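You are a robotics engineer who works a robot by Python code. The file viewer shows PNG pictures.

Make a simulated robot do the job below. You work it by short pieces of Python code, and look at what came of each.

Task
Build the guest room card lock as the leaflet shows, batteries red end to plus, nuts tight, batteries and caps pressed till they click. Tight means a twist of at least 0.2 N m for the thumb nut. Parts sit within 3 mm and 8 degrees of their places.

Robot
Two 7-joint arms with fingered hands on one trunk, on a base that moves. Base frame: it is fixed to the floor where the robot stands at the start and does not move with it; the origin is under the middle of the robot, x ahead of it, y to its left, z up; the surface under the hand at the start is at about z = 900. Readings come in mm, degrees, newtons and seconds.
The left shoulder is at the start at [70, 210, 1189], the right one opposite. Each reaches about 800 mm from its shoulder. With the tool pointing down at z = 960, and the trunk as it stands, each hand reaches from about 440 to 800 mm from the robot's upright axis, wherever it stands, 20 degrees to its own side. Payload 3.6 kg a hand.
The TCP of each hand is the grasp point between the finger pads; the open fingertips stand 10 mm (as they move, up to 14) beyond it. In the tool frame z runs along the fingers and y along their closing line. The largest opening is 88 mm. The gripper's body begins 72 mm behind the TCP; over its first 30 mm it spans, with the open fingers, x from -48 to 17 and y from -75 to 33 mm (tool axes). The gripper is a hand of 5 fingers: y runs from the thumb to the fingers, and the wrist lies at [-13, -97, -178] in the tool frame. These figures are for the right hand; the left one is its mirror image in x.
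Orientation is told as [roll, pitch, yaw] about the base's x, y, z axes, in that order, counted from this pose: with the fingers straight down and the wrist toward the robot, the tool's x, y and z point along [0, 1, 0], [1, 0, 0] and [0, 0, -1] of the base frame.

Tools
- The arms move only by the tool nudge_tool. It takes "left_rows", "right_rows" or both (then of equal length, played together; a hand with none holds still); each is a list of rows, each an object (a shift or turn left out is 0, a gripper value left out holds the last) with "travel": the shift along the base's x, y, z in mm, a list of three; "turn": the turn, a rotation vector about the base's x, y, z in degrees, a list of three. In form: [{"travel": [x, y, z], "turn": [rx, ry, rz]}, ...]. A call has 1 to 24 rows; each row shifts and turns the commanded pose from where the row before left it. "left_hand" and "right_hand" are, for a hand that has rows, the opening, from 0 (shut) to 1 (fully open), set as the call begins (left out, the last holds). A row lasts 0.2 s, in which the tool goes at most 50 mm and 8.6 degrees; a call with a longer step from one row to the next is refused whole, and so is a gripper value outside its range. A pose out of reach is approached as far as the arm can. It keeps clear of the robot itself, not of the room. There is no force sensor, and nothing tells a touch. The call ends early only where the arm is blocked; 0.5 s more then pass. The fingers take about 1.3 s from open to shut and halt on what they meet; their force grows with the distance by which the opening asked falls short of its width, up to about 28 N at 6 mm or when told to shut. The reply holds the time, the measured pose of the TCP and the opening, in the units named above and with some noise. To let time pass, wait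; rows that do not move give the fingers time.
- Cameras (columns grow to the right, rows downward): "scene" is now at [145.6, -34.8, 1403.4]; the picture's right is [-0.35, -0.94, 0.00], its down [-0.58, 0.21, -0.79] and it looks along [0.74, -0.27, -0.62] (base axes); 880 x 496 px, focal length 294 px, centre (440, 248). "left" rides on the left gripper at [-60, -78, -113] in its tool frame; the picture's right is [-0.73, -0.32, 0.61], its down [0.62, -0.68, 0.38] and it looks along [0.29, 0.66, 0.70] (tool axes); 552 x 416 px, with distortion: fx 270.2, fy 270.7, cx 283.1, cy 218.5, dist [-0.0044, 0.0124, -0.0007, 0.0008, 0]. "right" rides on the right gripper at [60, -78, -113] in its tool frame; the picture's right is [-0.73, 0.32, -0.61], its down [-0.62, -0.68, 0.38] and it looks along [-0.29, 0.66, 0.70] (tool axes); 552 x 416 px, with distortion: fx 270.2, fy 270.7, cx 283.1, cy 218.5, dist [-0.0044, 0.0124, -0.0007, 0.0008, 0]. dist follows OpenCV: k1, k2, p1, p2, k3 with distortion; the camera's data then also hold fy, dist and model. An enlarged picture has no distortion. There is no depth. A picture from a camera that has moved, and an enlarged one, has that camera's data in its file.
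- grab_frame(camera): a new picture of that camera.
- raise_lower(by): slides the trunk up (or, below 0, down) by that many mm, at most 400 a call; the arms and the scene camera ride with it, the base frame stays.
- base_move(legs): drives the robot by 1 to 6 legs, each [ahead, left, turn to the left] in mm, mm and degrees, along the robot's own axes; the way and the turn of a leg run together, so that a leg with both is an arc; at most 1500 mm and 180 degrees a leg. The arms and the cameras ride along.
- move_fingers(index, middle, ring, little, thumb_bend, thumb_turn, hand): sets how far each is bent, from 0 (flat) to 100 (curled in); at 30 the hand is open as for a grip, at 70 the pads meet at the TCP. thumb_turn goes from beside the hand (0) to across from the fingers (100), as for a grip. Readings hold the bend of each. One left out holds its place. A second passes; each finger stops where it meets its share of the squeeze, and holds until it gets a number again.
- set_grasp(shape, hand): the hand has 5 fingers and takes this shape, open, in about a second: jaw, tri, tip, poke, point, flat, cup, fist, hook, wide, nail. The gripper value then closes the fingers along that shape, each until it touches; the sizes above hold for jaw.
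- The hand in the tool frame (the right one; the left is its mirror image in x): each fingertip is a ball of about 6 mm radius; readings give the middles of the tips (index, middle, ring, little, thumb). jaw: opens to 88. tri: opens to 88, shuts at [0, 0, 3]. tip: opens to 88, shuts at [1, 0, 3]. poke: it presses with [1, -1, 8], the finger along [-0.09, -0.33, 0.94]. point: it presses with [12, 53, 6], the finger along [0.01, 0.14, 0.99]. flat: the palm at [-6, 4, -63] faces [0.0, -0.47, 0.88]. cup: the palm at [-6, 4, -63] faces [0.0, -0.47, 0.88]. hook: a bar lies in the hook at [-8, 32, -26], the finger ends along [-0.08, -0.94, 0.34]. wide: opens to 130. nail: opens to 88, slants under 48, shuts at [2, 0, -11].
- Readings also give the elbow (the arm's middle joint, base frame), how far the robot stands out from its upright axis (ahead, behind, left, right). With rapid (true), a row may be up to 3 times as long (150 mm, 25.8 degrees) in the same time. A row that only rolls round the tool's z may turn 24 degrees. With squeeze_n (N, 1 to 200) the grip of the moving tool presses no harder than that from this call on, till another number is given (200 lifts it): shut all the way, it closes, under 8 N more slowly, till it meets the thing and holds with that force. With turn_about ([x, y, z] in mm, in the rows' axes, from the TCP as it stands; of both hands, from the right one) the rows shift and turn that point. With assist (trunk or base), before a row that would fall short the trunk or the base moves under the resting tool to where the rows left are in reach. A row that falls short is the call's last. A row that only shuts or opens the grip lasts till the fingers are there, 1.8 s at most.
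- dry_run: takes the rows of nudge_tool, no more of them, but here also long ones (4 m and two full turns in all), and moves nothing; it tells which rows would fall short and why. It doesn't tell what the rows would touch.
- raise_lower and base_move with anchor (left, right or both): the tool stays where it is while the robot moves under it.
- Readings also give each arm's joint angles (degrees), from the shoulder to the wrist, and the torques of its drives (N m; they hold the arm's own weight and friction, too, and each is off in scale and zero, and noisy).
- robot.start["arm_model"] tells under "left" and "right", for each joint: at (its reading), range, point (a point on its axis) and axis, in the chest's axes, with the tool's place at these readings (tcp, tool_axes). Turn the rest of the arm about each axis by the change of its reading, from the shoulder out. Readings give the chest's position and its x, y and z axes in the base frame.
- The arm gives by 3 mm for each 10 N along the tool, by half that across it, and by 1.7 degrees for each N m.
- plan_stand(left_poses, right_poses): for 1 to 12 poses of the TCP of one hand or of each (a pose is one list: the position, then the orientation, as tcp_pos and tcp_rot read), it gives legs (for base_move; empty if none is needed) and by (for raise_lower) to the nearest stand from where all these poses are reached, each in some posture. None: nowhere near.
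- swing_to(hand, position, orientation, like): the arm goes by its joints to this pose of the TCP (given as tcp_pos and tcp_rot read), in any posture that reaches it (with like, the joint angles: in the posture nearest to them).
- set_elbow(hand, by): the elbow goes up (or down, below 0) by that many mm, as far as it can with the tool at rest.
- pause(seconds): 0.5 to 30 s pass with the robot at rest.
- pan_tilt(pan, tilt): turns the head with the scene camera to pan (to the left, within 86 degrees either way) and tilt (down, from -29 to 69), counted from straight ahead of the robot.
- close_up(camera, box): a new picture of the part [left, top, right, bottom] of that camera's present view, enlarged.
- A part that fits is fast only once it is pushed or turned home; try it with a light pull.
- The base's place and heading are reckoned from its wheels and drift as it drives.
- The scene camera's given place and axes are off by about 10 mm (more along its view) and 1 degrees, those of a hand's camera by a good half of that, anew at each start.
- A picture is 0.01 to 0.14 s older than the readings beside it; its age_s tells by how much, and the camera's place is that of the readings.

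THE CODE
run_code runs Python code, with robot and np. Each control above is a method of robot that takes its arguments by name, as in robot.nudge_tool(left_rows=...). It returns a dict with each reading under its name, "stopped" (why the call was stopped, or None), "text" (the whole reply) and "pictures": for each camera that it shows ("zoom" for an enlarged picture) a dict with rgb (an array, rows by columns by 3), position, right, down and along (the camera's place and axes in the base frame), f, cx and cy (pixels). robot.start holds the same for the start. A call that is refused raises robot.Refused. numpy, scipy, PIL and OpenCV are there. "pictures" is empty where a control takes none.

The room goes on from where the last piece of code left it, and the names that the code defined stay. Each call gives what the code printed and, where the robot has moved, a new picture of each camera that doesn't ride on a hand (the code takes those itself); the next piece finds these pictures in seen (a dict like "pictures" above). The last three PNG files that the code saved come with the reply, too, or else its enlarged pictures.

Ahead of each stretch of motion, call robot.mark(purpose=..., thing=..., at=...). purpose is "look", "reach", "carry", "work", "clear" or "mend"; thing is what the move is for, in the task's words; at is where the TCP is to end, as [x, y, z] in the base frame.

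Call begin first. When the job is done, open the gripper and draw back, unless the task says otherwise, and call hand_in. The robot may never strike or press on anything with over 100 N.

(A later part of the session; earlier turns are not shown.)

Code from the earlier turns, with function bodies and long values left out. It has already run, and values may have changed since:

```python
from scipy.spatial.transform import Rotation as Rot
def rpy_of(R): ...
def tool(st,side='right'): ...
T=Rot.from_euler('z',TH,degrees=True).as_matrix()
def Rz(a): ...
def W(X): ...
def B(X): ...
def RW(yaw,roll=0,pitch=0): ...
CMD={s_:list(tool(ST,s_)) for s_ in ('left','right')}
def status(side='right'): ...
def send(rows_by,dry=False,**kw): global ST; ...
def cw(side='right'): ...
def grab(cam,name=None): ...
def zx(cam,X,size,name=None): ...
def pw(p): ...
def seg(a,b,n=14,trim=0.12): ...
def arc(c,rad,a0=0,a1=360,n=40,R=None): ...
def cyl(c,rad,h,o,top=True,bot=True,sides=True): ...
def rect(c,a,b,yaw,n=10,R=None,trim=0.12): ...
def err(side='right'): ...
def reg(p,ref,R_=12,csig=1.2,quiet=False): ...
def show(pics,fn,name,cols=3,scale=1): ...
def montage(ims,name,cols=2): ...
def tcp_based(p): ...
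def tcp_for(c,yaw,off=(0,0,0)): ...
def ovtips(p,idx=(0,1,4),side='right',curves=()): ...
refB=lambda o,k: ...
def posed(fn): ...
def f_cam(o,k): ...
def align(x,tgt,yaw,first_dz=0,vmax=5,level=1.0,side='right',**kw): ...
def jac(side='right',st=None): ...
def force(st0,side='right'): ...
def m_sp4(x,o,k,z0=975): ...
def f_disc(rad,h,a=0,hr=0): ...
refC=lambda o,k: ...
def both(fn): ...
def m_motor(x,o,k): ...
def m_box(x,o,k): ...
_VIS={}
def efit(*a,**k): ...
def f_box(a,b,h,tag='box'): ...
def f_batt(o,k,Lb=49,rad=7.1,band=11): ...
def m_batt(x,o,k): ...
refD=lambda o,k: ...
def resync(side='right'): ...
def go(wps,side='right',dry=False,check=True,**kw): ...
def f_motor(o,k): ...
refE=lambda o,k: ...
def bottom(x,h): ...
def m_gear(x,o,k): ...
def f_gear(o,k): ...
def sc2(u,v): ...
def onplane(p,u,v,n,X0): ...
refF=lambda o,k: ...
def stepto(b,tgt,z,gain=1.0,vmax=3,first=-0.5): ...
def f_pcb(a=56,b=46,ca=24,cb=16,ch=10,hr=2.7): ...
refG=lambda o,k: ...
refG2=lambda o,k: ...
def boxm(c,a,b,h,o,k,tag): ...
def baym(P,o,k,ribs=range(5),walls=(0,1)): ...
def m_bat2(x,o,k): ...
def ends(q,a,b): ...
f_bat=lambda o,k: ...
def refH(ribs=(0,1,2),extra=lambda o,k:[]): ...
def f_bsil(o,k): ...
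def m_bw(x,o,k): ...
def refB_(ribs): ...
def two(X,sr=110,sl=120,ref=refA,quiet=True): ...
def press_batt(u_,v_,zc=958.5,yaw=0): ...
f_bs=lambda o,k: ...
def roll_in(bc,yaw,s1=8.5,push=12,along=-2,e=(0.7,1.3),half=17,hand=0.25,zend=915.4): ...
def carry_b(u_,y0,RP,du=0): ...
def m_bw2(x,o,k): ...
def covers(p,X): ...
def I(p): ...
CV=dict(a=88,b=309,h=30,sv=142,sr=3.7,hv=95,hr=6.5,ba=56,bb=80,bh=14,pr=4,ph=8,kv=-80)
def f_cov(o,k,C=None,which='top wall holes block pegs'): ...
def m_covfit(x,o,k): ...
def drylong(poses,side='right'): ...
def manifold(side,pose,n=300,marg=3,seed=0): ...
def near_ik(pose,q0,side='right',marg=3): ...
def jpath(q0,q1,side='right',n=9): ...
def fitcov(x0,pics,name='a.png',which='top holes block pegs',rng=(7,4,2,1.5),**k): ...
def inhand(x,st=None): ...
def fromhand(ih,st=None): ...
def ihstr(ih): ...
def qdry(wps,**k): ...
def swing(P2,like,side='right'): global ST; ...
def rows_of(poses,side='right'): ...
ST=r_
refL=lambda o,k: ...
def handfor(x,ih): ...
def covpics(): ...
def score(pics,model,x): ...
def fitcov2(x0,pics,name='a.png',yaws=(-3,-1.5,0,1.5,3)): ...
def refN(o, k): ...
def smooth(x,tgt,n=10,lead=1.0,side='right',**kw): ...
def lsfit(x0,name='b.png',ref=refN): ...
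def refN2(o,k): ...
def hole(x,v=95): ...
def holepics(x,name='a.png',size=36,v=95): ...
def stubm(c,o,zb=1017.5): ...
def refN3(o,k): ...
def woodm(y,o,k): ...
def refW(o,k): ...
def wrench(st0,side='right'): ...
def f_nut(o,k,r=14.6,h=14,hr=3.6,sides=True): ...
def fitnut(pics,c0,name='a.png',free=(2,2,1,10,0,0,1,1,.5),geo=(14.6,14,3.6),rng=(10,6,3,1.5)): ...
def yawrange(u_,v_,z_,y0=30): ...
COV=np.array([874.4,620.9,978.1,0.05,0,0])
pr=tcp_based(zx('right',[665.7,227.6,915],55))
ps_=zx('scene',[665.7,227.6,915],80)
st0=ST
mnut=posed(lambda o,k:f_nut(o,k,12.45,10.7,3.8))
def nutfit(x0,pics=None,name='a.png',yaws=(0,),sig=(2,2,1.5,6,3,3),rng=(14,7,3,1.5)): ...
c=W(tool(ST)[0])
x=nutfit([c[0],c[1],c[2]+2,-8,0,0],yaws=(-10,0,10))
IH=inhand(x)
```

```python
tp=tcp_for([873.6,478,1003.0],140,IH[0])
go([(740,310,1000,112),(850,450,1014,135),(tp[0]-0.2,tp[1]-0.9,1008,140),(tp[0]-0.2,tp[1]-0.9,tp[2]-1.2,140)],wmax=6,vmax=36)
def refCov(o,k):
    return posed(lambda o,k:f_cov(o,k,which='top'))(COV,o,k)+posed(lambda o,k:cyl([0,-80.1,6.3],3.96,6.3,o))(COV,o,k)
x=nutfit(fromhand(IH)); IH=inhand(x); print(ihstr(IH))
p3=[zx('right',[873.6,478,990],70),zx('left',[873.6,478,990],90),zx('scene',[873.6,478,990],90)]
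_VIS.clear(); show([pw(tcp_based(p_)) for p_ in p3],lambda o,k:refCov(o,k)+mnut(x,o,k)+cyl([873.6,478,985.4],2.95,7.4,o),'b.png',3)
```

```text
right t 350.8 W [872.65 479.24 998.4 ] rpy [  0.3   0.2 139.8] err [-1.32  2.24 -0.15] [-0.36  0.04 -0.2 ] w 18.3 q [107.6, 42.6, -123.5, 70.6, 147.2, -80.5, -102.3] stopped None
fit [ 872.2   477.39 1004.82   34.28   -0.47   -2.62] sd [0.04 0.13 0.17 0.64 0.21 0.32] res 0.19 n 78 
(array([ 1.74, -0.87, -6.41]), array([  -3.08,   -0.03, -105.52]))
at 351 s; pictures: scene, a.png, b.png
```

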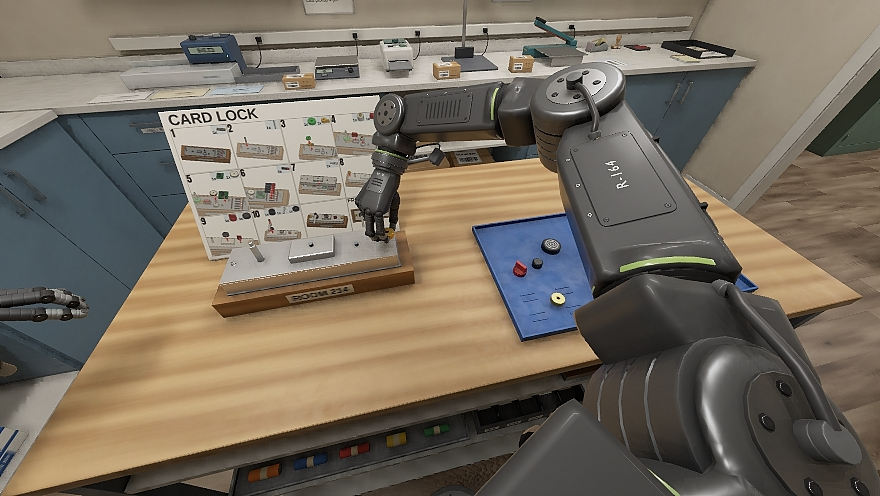

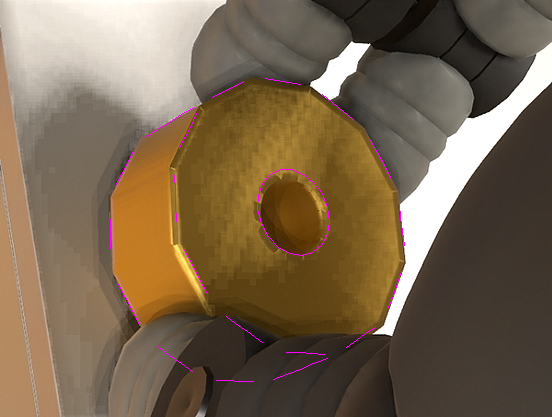

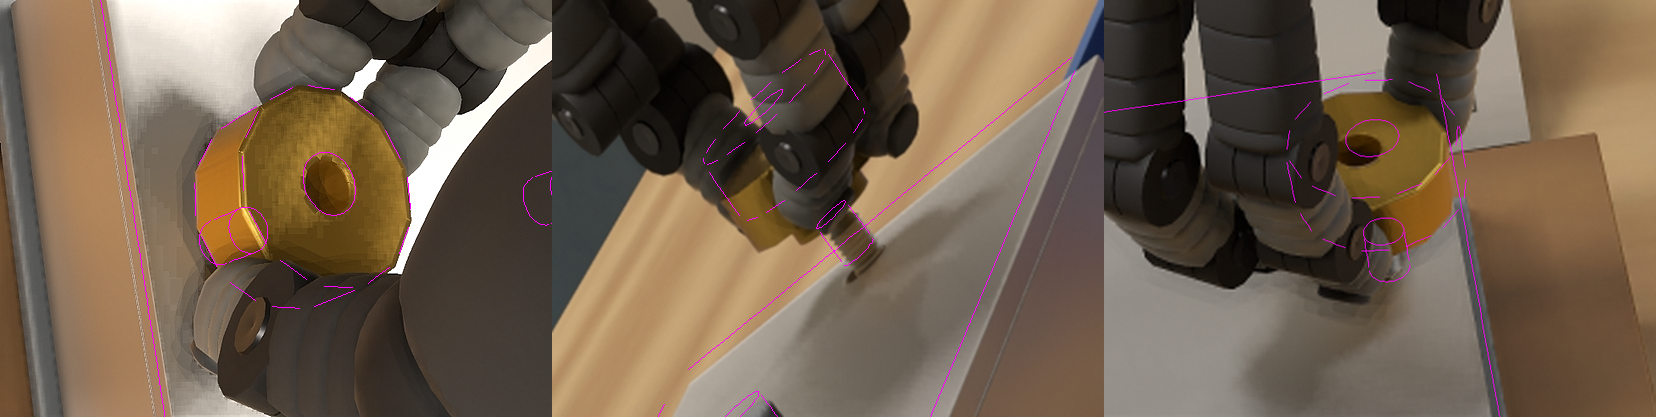

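```python
def refR(o,k):
    _VIS.clear()
    r_=posed(lambda o,k:rect([0,0,0],CV['a'],CV['b'],0,n=60,trim=.02)+cyl([0,-80.1,6.3],3.96,6.3,o))(COV,o,k)
    return r_+rect([873.6,620,945.85],121.04,358.95,0,n=60,trim=.02)[1:3]+cyl([873.6,478,984.5],3.0,6,o,top=False,bot=False)
def regs(X,sizes=(130,150,170),ref=refR,cams=('right','left','scene'),fine=(60,80,80)):
    """registers each camera on a wide view and hands the shift to a finer view"""
    out=[]
    for c_,s_,f_ in zip(cams,sizes,fine):
        w_=zx(c_,X,s_); q=reg(w_,ref,quiet=True); d=q['position']-pw(tcp_based(w_))['position']
        z_=dict(pw(tcp_based(zx(c_,X,f_)))); z_['position']=z_['position']+d; z_['_wide']=q; out.append(z_); print(c_,'shift',d.round(1),end='; ')
    print(); return out
P3=regs([873.6,480,990])
IH=(np.array([0.3,0.5,-3.25]),IH[1]); x0=fromhand(IH); x0[4:6]=0
show([p_['_wide'] for p_ in P3],lambda o,k:refR(o,k)+mnut(x0,o,k),'b.png',3)
montage([I(p_) for p_ in P3],'a.png',3)
```

```text
right shift [ 1.9  0.1 -1.5]; left shift [ 1.9 -2.2  1.2]; scene shift [ 1.3 -1.2 -1.6];
at 351 s; pictures: b.png, a.png
```

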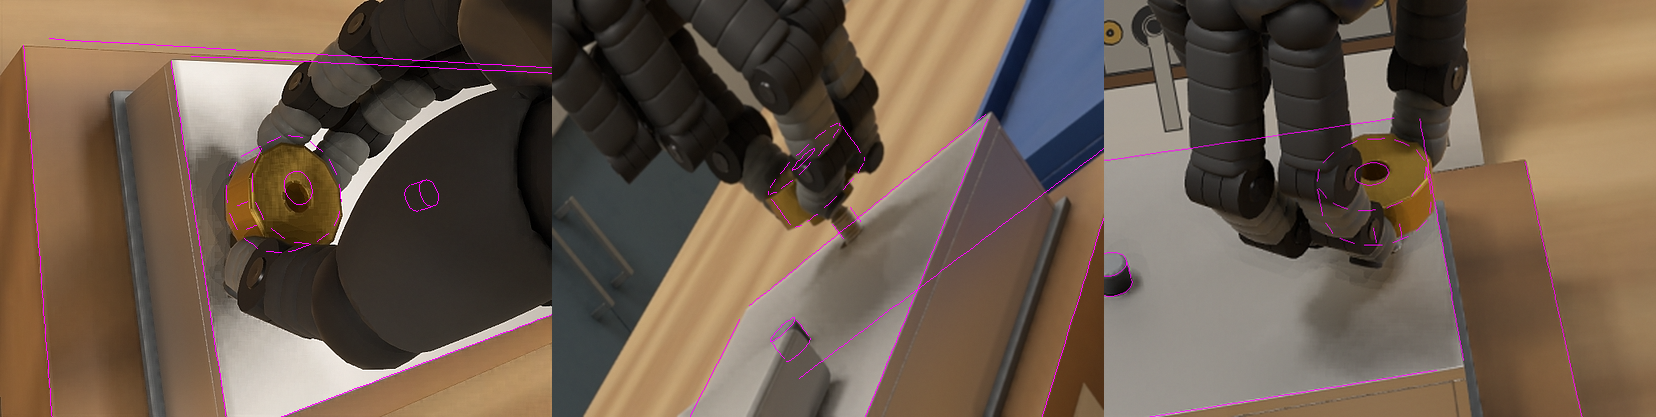

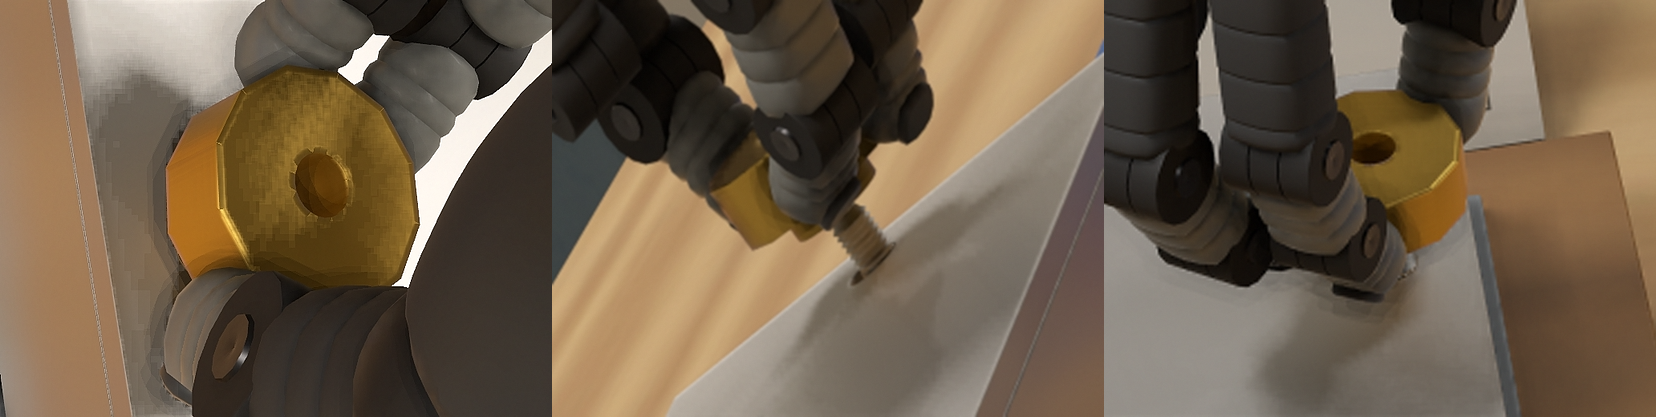

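```python
def refR(o,k):
    _VIS.clear()
    return posed(lambda o,k:rect([0,0,0],CV['a'],CV['b'],0,n=80,trim=.01)+cyl([0,-80.1,6.3],3.96,6.3,o))(COV,o,k)+cyl([873.6,478,984.5],2.9,6,o,top=False,bot=False)
P3=regs([873.6,480,990],sizes=(150,150,190))
x=nutfit(x0+[1.5,-0.5,-0.5,0,0,0],pics=[P3[0],P3[2]],sig=(2,2,1.5,6,1,1),rng=(10,5,3,1.5))
show([p_['_wide'] for p_ in P3]+P3,lambda o,k:refR(o,k)+mnut(x,o,k)+[arc(bottom(x,14.7),7)],'b.png',3)
print('bottom',bottom(x,14.7))
```

```text
right shift [ 1.9  0.  -1.2]; left shift [ 1.9 -2.1  1.2]; scene shift [ 1.7 -1.1 -1.9]; 
fit [ 873.6   478.65 1001.72   35.18   -0.74   -1.08] sd [0.03 0.03 0.04 0.67 0.22 0.21] res 0.42 n 145 
bottom [873.88 478.46 987.03]
at 351 s; pictures: a.png, b.png
```

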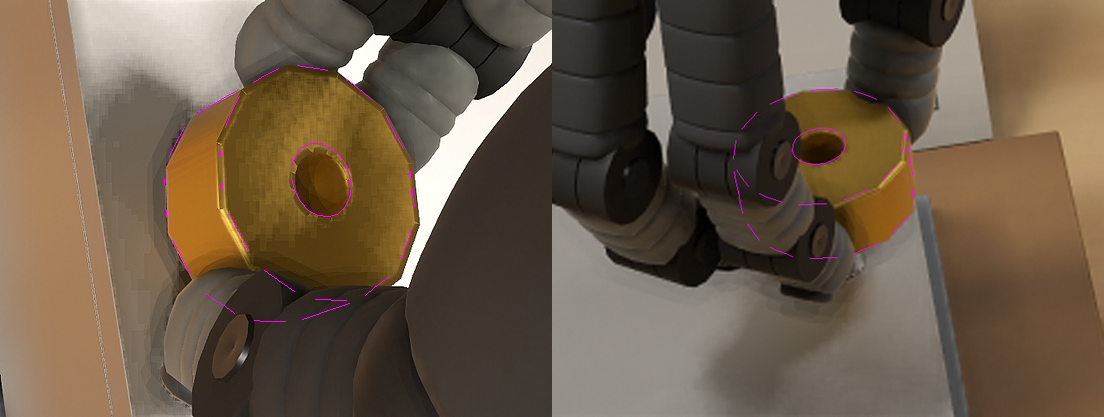

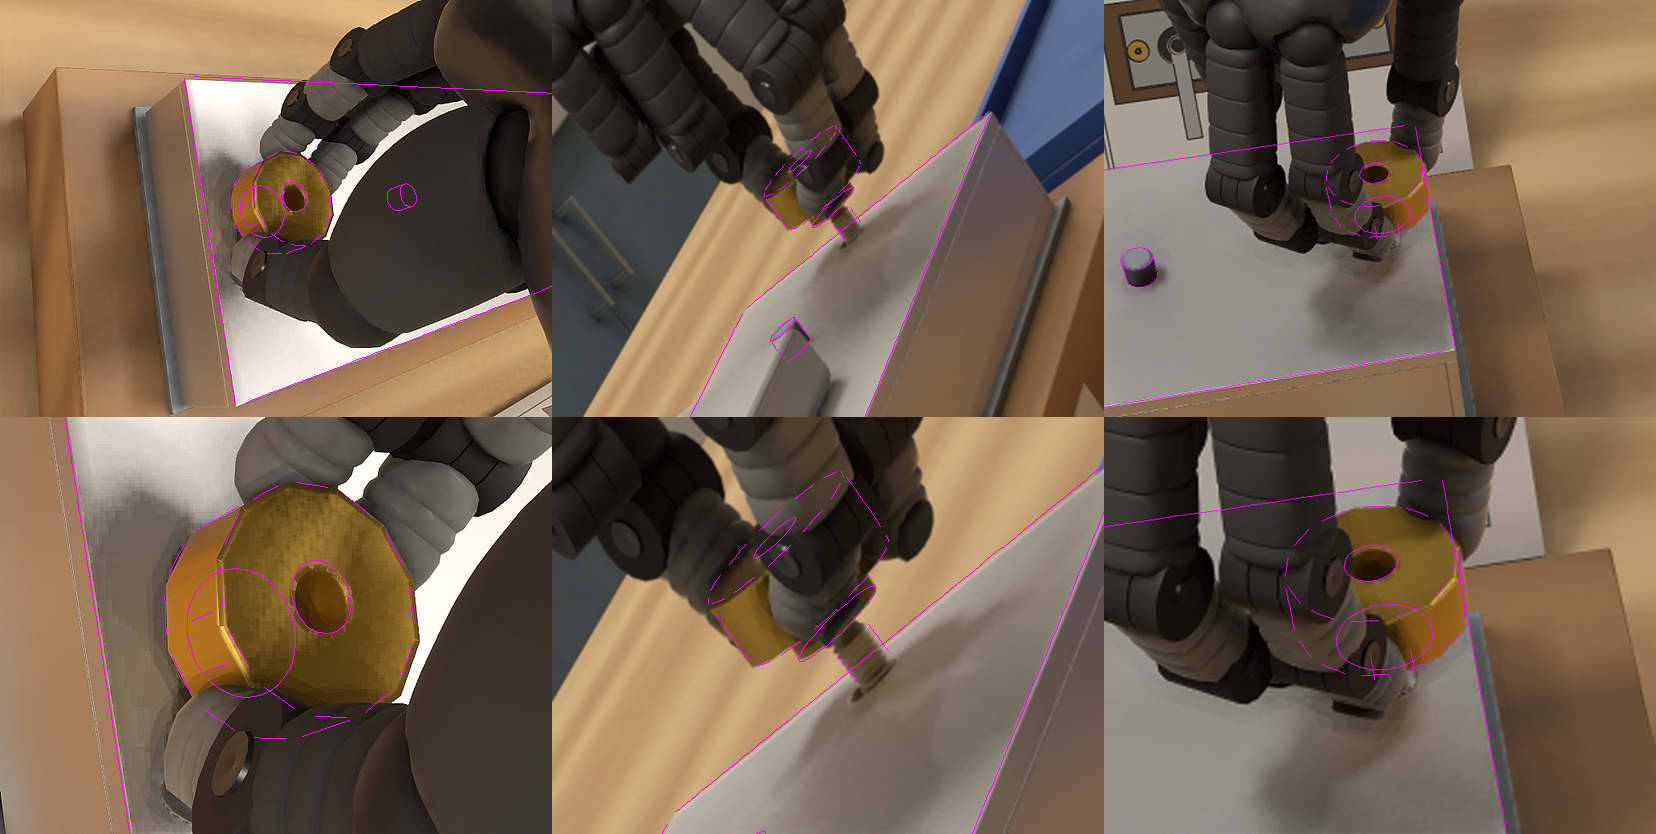

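```python
stH=ST; xm=x.copy(); xm[4:6]=[-0.6,-0.9]
smooth(xm,[873.45,478.05,997.2,x[3],0,0],n=6,lead=0.4); print('F',force(stH))
def nut3(x0,ref,X,name='b.png',sizes=(150,150,190),use=(0,2),**k):
    P3=regs(X,sizes=sizes,ref=ref)
    x=nutfit(x0,pics=[P3[i] for i in use],sig=(2,2,1.5,6,1,1),rng=(12,6,3,1.5),name=None,**k)
    _VIS.clear(); show(P3,lambda o,k:mnut(x,o,k)+[arc(bottom(x,14.7),7)],name,3); return x
x=nut3([873.5,478,998,x[3],0,0],refR,[873.6,480,990])
```

```text
right t 352.3 W [874.68 478.09 993.2 ] rpy [  0.6  -0.8 139.8] err [ 0.91  1.65 -0.85] [-0.54  0.1  -0.19] w 18.3 q [107.6, 41.8, -125.2, 69.3, 149.4, -80.7, -103.9] stopped None
F [-1.12 -2.05 -0.56]
right shift [-0.2 -0.3  0.7]; left shift [ 3.2 -4.4  0.7]; scene shift [ 1.5 -1.  -1.7]; 
fit [873.79 478.13 997.94  35.26  -0.74   0.66] sd [0.03 0.03 0.03 0.63 0.26 0.2 ] res 0.34 n 150
at 352 s; pictures: scene, b.png
```

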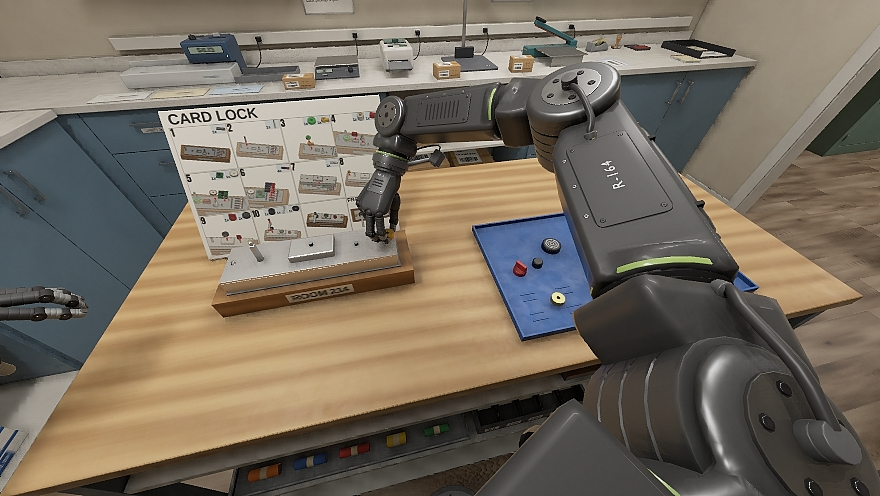

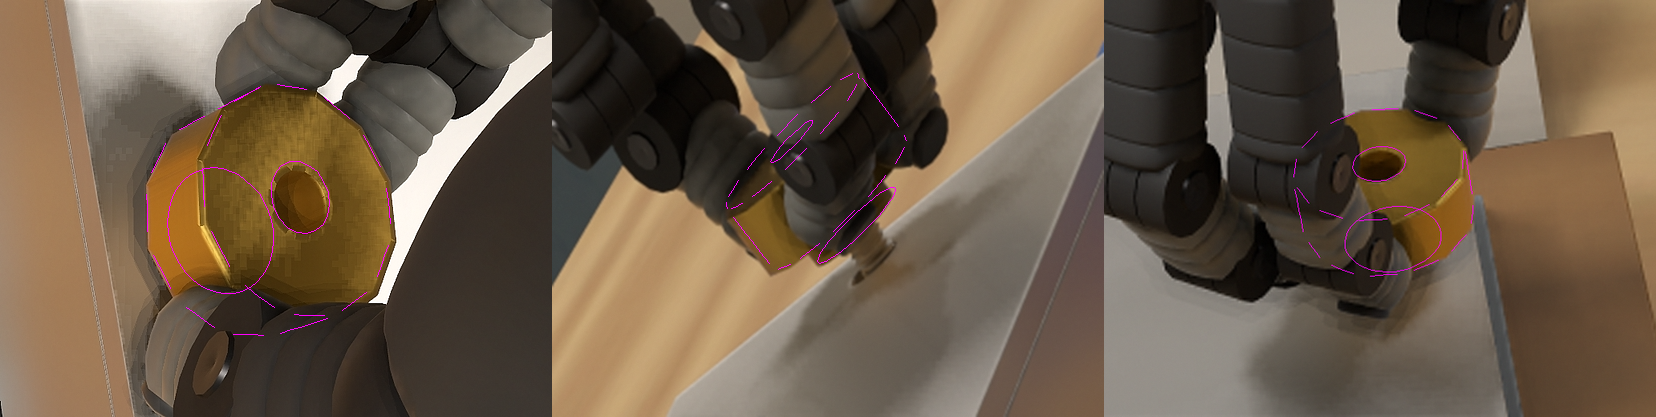

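```python
robot.mark(purpose="work",thing="the thumb nut",at=B([873.6,478,990]).tolist())
c=cw(); go([(c[0]-0.15,c[1],c[2]-2.4)],n=3); print('F',force(stH),ST['right_fingertips'])
x=nut3(x-[0,0,1.5,0,0,0],refR,[873.6,480,990]); print(ihstr(inhand(x)))
```

```text
right t 353.1 W [874.26 477.75 991.8 ] rpy [  0.5  -0.8 139.8] err [0.64 1.31 0.15] [-0.47  0.04 -0.19] w 18.3 q [107.5, 42.0, -125.2, 69.5, 149.2, -80.5, -104.0] stopped None
F [ 1.08 -0.5   0.01] [[7.9, 14.1, 2.7], [-7.2, 15.1, 3.6], [-22.4, -3.3, -54.4], [-30.9, -4.8, -59.0], [0.9, -15.9, 2.2]]
right shift [-0.  -0.2  0.7]; left shift [ 3.2 -4.6  0.6]; scene shift [ 1.6 -1.1 -1.9]; 
fit [873.58 477.81 996.53  34.97  -0.56   0.49] sd [0.03 0.03 0.03 0.68 0.24 0.2 ] res 0.33 n 152 
(array([ 0.43,  0.63, -4.71]), array([  -0.55,    0.78, -104.84]))
at 353 s; pictures: scene, b.png
```

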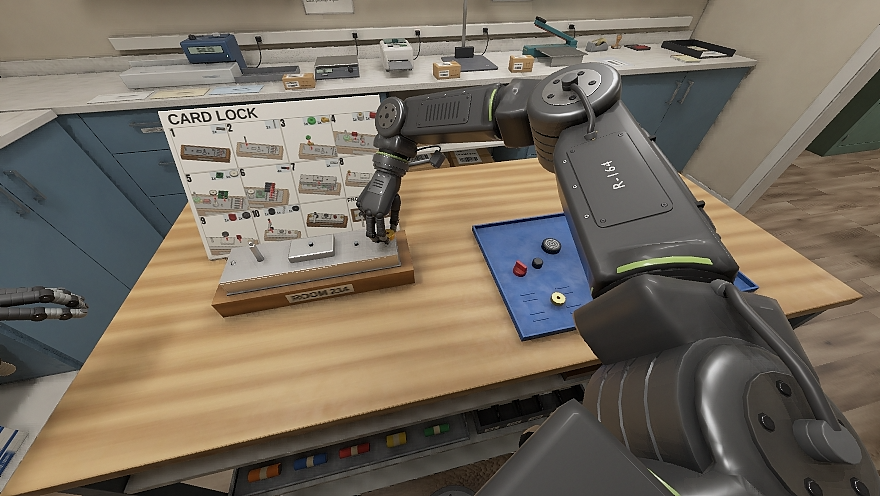

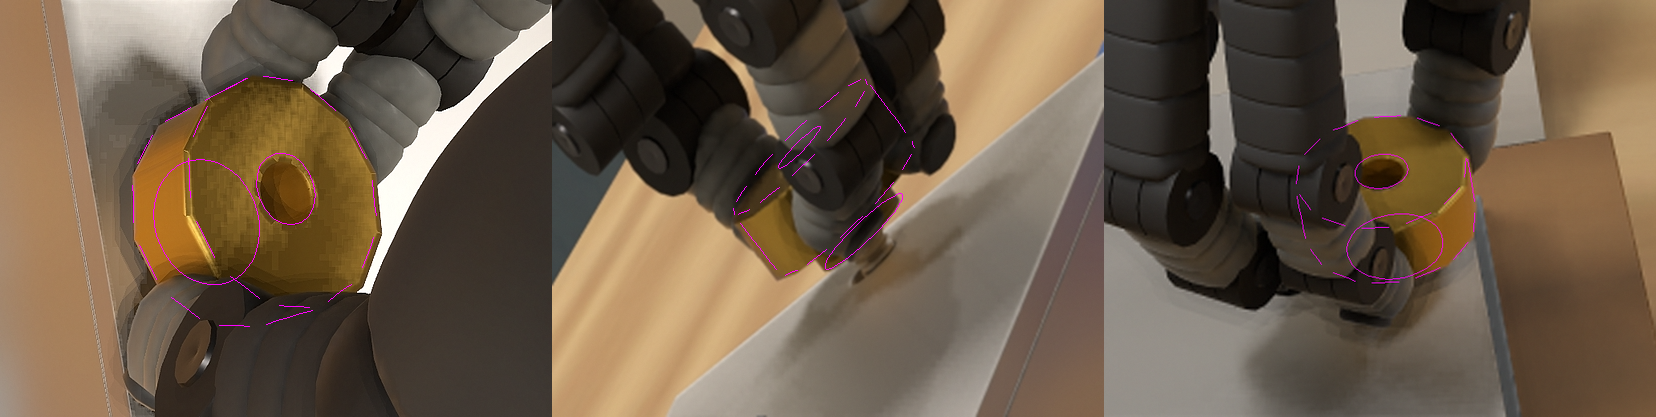

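```python
def cyaw(side='right'): return rpy_of(T.T@CMD[side][1])[2]
def turn_rows(y1,axis1,dz,off,n=None,side='right',level=False,zlead=1.0):
    """turns the hand about the upright axis to yaw y1; axis1: where that axis ends (commanded frame); off: the axis in the tool frame"""
    c=cw(side); R0_=CMD[side][1]; y0=cyaw(side); a0=c+(T.T@R0_)@np.array(off); n=n or int(np.ceil(abs(y1-y0)/8.4+0.9))
    w=np.ones(n); 
    if n>3: w[0]=.6; w[-1]=.5
    s_=np.cumsum(w)/w.sum(); ps=[]
    R1=RW(y1) if level else T@Rz(y1-y0)@T.T@R0_; tl=Rot.from_matrix(R1@(T@Rz(y1-y0)@T.T@R0_).T).as_rotvec()
    for t in s_:
        R_=Rot.from_rotvec(tl*t).as_matrix()@T@Rz((y1-y0)*t)@T.T@R0_; a=a0+np.r_[(np.array(axis1)-a0[:2])*t,dz*min(1,t/zlead)]
        ps.append(tuple(a-(T.T@R_)@np.array(off))+(R_,))
    return rows_of(ps,side)
def turn(y1,axis1,dz,off,side='right',**kw):
    pk={k:kw.pop(k) for k in ('n','level','zlead') if k in kw}; rows=turn_rows(y1,axis1,dz,off,side=side,**pk)
    t_=robot.dry_run(**{side+'_rows':rows[:24]})['text']
    if not t_.startswith('every row'): raise RuntimeError(t_[:300])
    for k in range(0,len(rows),24): r_=send({side:rows[k:k+24]},**kw)
    status(side); return r_
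OFF=(0.35,0.55,2.0); stT=ST; x_0=x.copy()
print(len(turn_rows(-54,(873.2,477.3),-2.0,OFF)))
turn(-54,(873.2,477.3),-2.0,OFF,zlead=0.6); print(ST['right_fingertips'],ST['right_joint torques'])
x=nut3([873.6,478,995,x[3]-194,0,0],refR,[873.6,480,990],yaws=(-10,0,10)); print(ihstr(inhand(x)))
```

```text
24
right t 358.4 W [872.41 478.33 991.2 ] rpy [  0.4  -0.8 -54.5] err [-0.16  0.76  1.55] [ 0.39 -0.07 -0.49] w 18.5 q [125.4, 22.7, -143.9, 100.7, 93.4, -79.0, 141.9] stopped None
[[8.1, 15.5, 2.8], [-8.6, 15.3, 2.8], [-22.4, -3.3, -54.4], [-30.9, -4.8, -59.0], [0.4, -14.8, 1.8]] [16.63, -2.51, 5.62, -1.11, 0.68, -0.18, -0.07]
right shift [0.2 0.6 0.3]; left shift [ 2.7 -3.9  0.9]; scene shift [ 0.8 -1.1 -1.1]; 
fit [ 873.89  477.94  995.68 -159.26   -2.37   -2.07] sd [0.03 0.03 0.04 0.67 0.2  0.23] res 0.47 n 168 
(array([ 1.02,  1.24, -4.45]), array([   2.07,   -1.73, -104.78]))
at 358 s; pictures: scene, b.png
```

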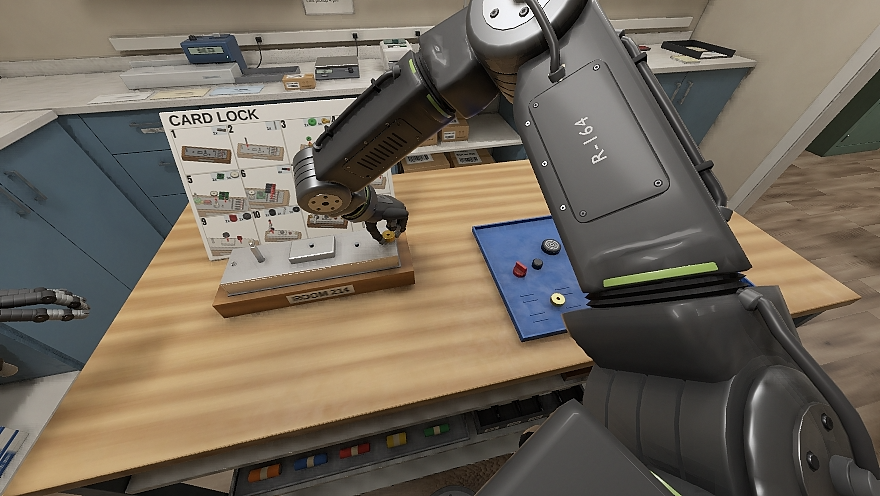

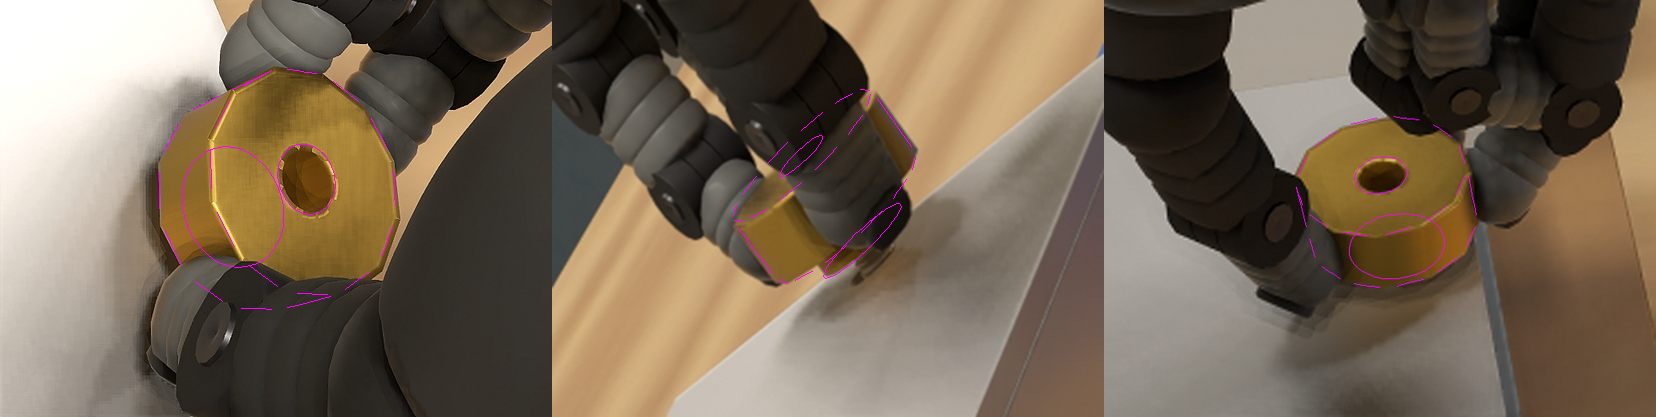

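```python
def roll(y1,p1=None,step=20,side='right',**kw):
    """rolls round the tool's z to yaw y1 while the TCP goes to p1"""
    c=cw(side); y0=cyaw(side); p1=c if p1 is None else np.array(p1,float); n=int(np.ceil(abs(y1-y0)/step+0.9))
    w=np.ones(n)
    if n>3: w[0]=.6; w[-1]=.5
    w/=w.sum(); ax=-CMD[side][1][:,2]
    rows=[{'travel':B((p1-c)*k).tolist(),'turn':(ax*(y1-y0)*k).tolist()} for k in w]
    t_=robot.dry_run(**{side+'_rows':rows})['text']
    if not t_.startswith('every row'): raise RuntimeError(t_[:300])
    r_=send({side:rows},**kw)
    if 'out of reach' in r_['text'] or r_['stopped']: resync(side); raise RuntimeError('move ended early')
    return r_
go([tuple(cw())],hand=0.43,quiet=True); print(ST['right_fingertips'])
xf=nut3(x,refR,[873.6,480,990],name='a.png')
go([(873.1,477.1,991,-54)],n=1,quiet=True)
roll(138,(873.0,476.6,991.3),step=22); status()
```

```text
[[6.8, 24.6, 3.7], [-8.2, 24.8, 3.1], [-21.0, -5.4, -45.8], [-30.6, -6.6, -51.5], [1.2, -25.2, 1.8]]
right shift [-1.   0.7 -0.8]; left shift [ 3.3 -6.9 -1.6]; scene shift [ 0.2 -1.2 -0.7]; 
fit [ 873.87  478.06  995.62 -157.23   -1.67   -2.38] sd [0.02 0.03 0.03 0.64 0.21 0.2 ] res 0.45 n 189 
right t 363.7 W [872.82 477.31 990.4 ] rpy [  0.   -0.1 137.5] err [-0.18  0.71 -0.9 ] [ 0.07  0.07 -0.5 ] w 37.0 q [103.2, 45.5, -115.6, 72.1, 141.6, -80.3, -97.8] stopped None
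at 364 s; pictures: scene, a.png
```

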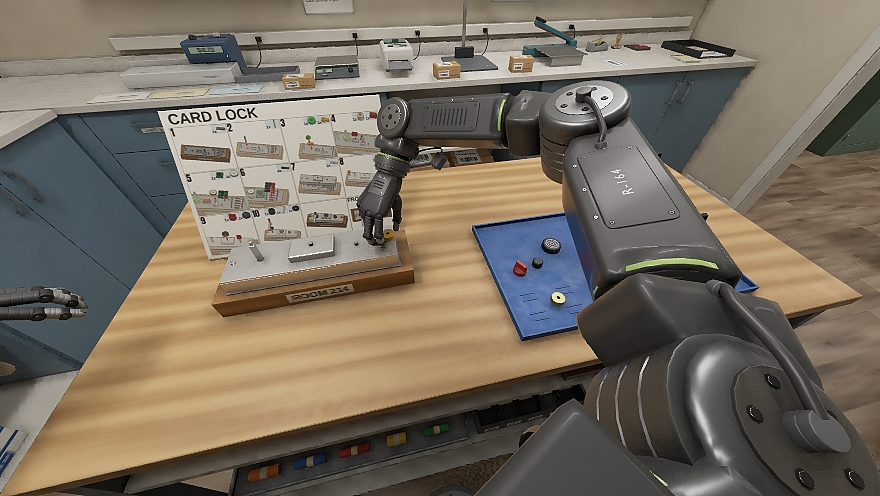

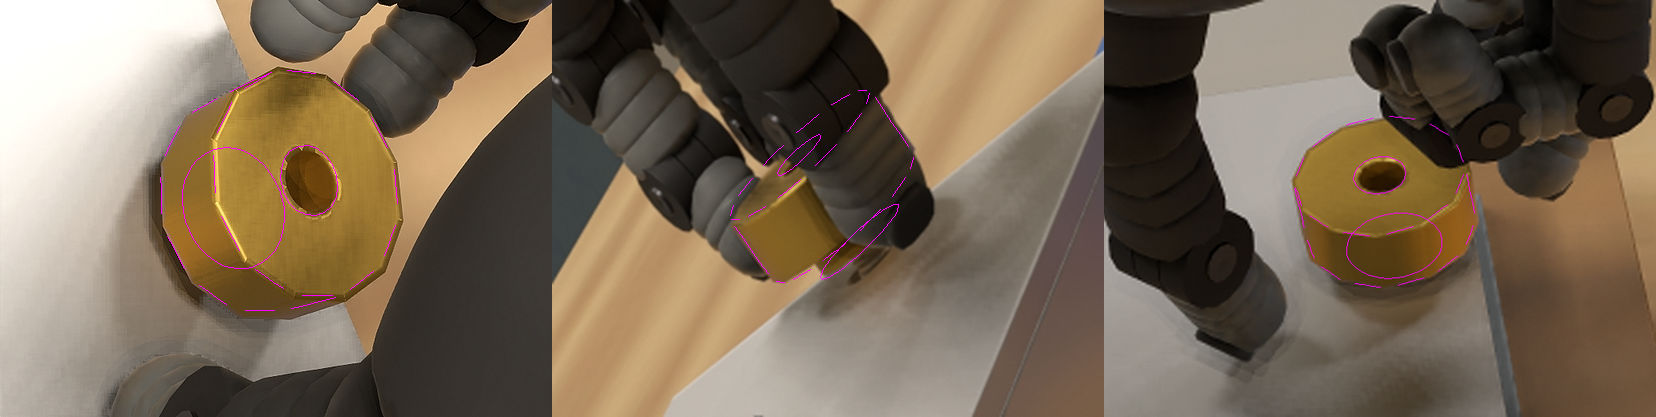

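```python
def f_nut2(o,k,r=12.7,h=11,hr=3.75):
    P=np.array([[r*np.cos(np.radians(30*i)),r*np.sin(np.radians(30*i)),-0.25] for i in range(12)])
    vis=_VIS.setdefault(('nut',k),[float((P[i]+P[(i+1)%12])[:2]@(o[:2]-(P[i]+P[(i+1)%12])[:2]/2))>0 for i in range(12)])
    out=[arc([0,0,0],hr,n=20)]
    for i in range(12):
        out.append(seg(P[i]-[0,0,(h-.5)*vis[i]],P[(i+1)%12]-[0,0,(h-.5)*vis[i]],5,.2))
        if vis[i]!=vis[i-1]: out.append(seg(P[i],P[i]-[0,0,h],6))
    return out
P3=regs([873.6,480,990],sizes=(150,150,190))
m_=lambda y,o,k:posed(lambda o,k:f_nut2(o,k,*y[6:]))(y[:6],o,k)
y=efit([P3[0],P3[2]],m_,[873.7,478,995.6,xf[3],0,0,12.7,11,3.75],[1,1,1,6,2,2,.5,.5,.3],rng=(8,4,2,1.5),name='a.png')
mnut=posed(lambda o,k:f_nut2(o,k,*[12.7,11,3.75]))
go([tuple(cw())],hand=0,sq=16); print(ST['right_fingertips']); stT=ST
roll(-54,(873.2,477.3,988.6),step=16); status(); print(ST['right_fingertips'],ST['right_joint torques'])
x=nut3([873.6,478,994.8,y[3]-192,0,0],refR,[873.6,480,990],yaws=(-10,0,10))
```

```text
right shift [-1.4  1.6 -0.1]; left shift [ 1.4 -2.6 -1.7]; scene shift [ 2.1 -0.8 -2.3]; 
fit [ 873.25  478.02  995.93 -159.39   -0.67   -1.52   12.78   10.16    3.31] sd [0.03 0.04 0.04 0.68 0.33 0.27 0.03 0.08 0.03] res 0.25 n 143 
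right t 365.5 W [872.88 476.8  989.4 ] rpy [  0.    0.1 137.4] err [-0.12  0.2  -1.9 ] [-0.07 -0.07 -0.6 ] w 16.2 q [103.2, 45.4, -115.7, 72.1, 141.5, -80.3, -97.7] stopped None
[[8.3, 14.6, 2.4], [-7.4, 15.0, 2.9], [-21.2, -6.6, -52.3], [-29.4, -6.1, -57.0], [0.7, -16.6, 3.5]]
right t 368.8 W [874.48 477.71 989.2 ] rpy [  0.3  -0.1 -54.3] err [1.28 0.41 0.6 ] [ 0.09 -0.3  -0.3 ] w 15.7 q [123.9, 25.0, -141.3, 100.3, 91.8, -80.9, 140.9] stopped None
[[9.1, 12.1, 4.3], [-7.7, 15.4, 3.4], [-21.2, -3.5, -55.2], [-30.1, -5.1, -59.9], [0.1, -15.7, 1.0]] [18.29, -2.26, 6.37, -1.94, -0.25, 0.23, 0.06]
right shift [-0.7  0.4  1.3]; left shift [ 3.5 -6.3 -2.6]; scene shift [ 0.6 -1.1 -0.9]; 
fit [ 873.94  477.87  995.49 -339.98   -0.22    0.22] sd [0.03 0.04 0.04 0.67 0.3  0.25] res 0.28 n 147
at 369 s; pictures: scene, a.png, b.png
```

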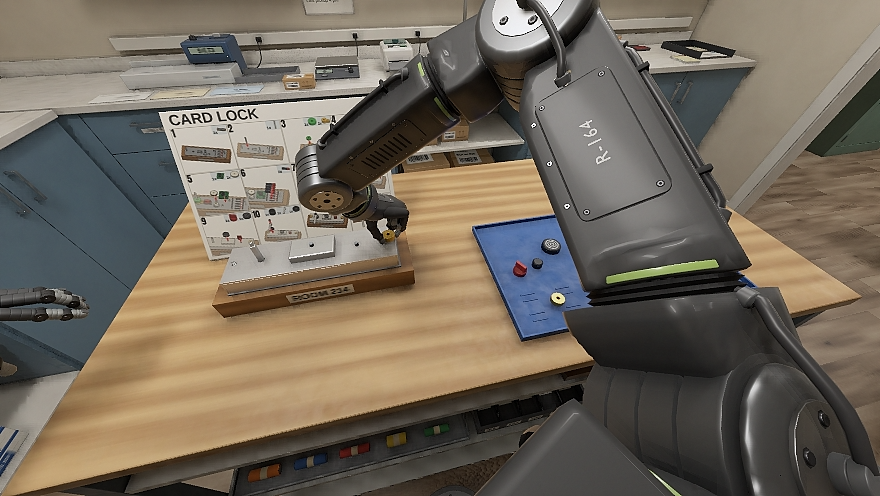

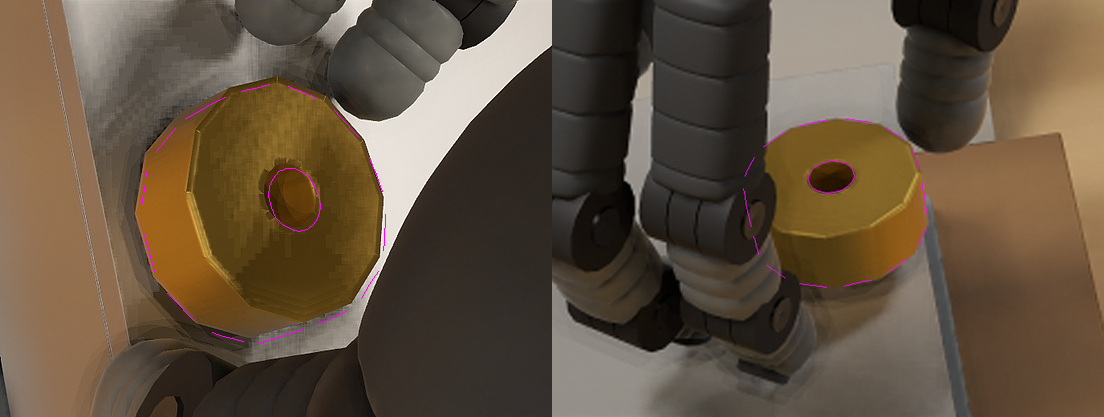

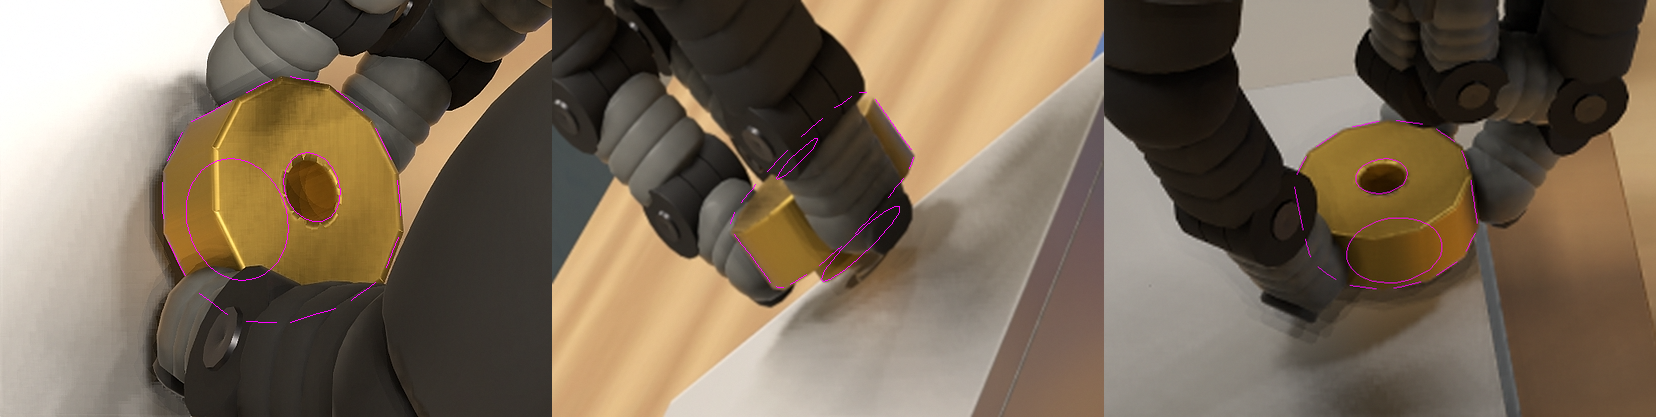

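```python
HIST=[]
def stroke(ya,yb,pa,pb,ref,X,op=0.42,sq=16,name='b.png',sizes=(150,150,190),step=22):
    global x
    go([tuple(cw())],hand=op,quiet=True); roll(ya,pa,step=23)
    go([tuple(cw())],hand=0,sq=sq,quiet=True); e0=err(); w0=ST['right_gripper_width']
    roll(yb,pb,step=step); print('err',e0,err(),'w',w0,ST['right_gripper_width'],'tips',ST['right_fingertips'][0],ST['right_fingertips'][1],ST['right_fingertips'][4],'tq',ST['right_joint torques'][4:],'t',ST['clock'])
    x=nut3([x[0],x[1],x[2]-0.4,x[3]+yb-ya,0,0],ref,X,yaws=(-10,0,10),name=name,sizes=sizes); print('   rel yaw',(rpy_of(T.T@tool(ST)[1])[2]-x[3])%30)
    HIST.append((ST['clock'],x.copy(),pw(zx('left',[X[0],X[1],985],50))))
XR=[873.6,480,990]
HIST.append((ST['clock'],x.copy(),pw(zx('left',[XR[0],XR[1],985],50))))
stroke(125.7,-64,(873.0,476.7,991.6),(873.0,477.4,989.0),refR,XR)
stroke(146-0.5,-64,(873.0,476.7,991.3),(873.0,477.4,988.7),refR,XR)
stroke(146-0.5,-64,(873.0,476.7,990.9),(873.0,477.4,988.3),refR,XR)
montage([I(h[2]) for h in HIST],'a.png',2)
```

```text
err [0.46 1.95 1.2 ] [-0.29  1.65  1.1 ] w 19.1 18.5 tips [8.5, 14.2, 3.0] [-8.7, 13.5, 3.1] [0.1, -14.6, 2.6] tq [0.23, 0.19, 0.11] t 377.3
right shift [ 0.7 -1.   1.2]; left shift [ 3.7 -7.  -1.9]; scene shift [ 0.2 -1.2 -0.7]; 
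fit [ 873.73  477.91  994.99 -529.49   -0.36   -0.56] sd [0.04 0.04 0.03 0.8  0.31 0.31] res 0.4 n 147 
   rel yaw 15.196701660032204
err [0.83 1.75 0.1 ] [0.02 1.33 1.7 ] w 17.1 16.8 tips [7.3, 15.6, 3.1] [-7.7, 13.1, 4.3] [1.9, -14.3, 2.2] tq [0.45, 1.23, -0.02] t 386.9
right shift [-0.3 -0.2 -0.4]; left shift [ 2.8 -7.8 -2.5]; scene shift [ 0.2 -1.2 -0.6]; 
fit [ 873.68  478.01  994.45 -741.94   -1.05   -0.58] sd [0.03 0.04 0.03 0.79 0.32 0.29] res 0.39 n 156 
   rel yaw 17.44098248426087
err [-0.07  0.95 -0.7 ] [0.81 1.47 1.4 ] w 16.9 17.3 tips [6.8, 13.7, 2.8] [-8.1, 14.0, 2.7] [0.9, -15.0, 2.1] tq [-0.02, 0.56, 0.12] t 397.0
right shift [-0.7 -0.5 -0.6]; left shift [ 4.3 -7.9 -2.4]; scene shift [ 0.5 -1.1 -0.9]; 
fit [ 873.67  478.05  993.96 -952.73   -0.09   -0.06] sd [0.03 0.04 0.03 0.8  0.37 0.35] res 0.41 n 147 
   rel yaw 18.232568117266737
at 397 s; pictures: scene, b.png, a.png
```

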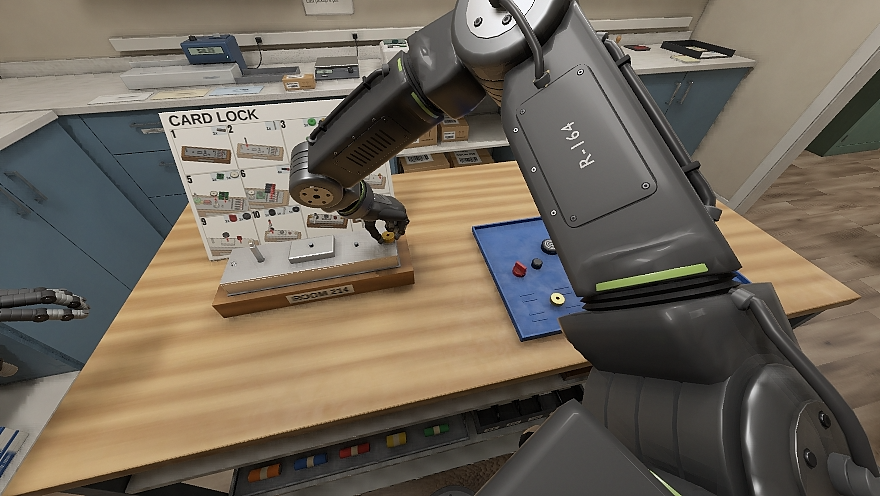

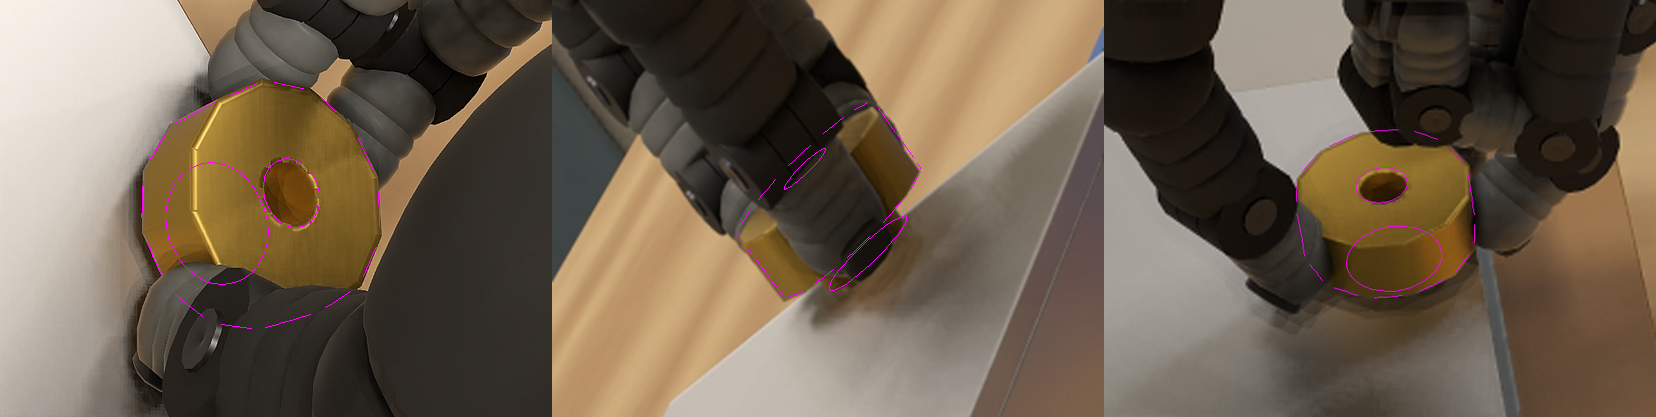

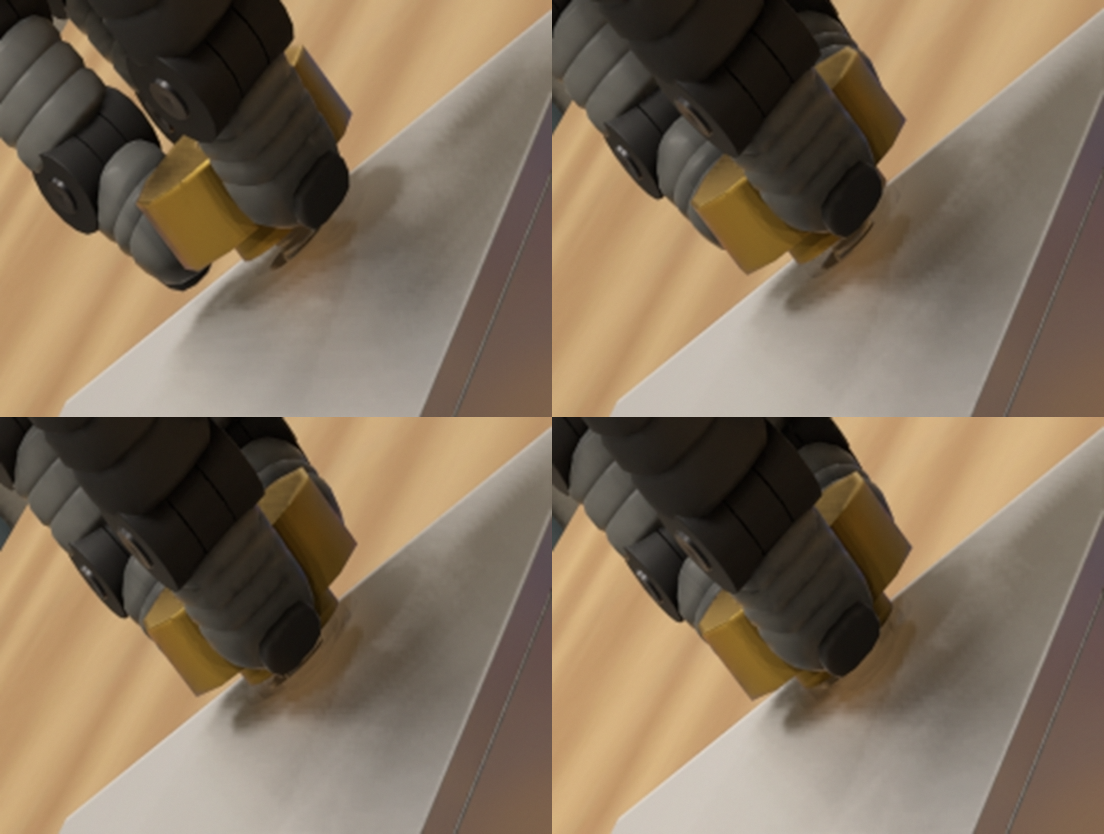

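```python
stroke(145.5,-62,(873.0,476.7,990.7),(873.0,477.4,988.1),refR,XR,sq=22)
montage([I(h[2]) for h in HIST[-2:]],'a.png',2)
```

```text
err [ 1.22  0.83 -0.5 ] [ 0.14  2.62 -0.9 ] w 19.3 18.1 tips [5.8, 15.2, 2.8] [-6.8, 14.8, 3.1] [0.6, -14.1, 1.3] tq [0.51, 0.78, 0.02] t 406.6
right shift [-0.  -1.1  0.9]; left shift [ 5.1 -6.7 -2.3]; scene shift [ 0.6 -1.2 -0.7]; 
fit [  873.83   477.92   993.34 -1158.72    -0.35    -0.43] sd [0.03 0.04 0.03 0.72 0.3  0.3 ] res 0.35 n 152 
   rel yaw 16.526962514719344
at 407 s; pictures: scene, b.png, a.png
```

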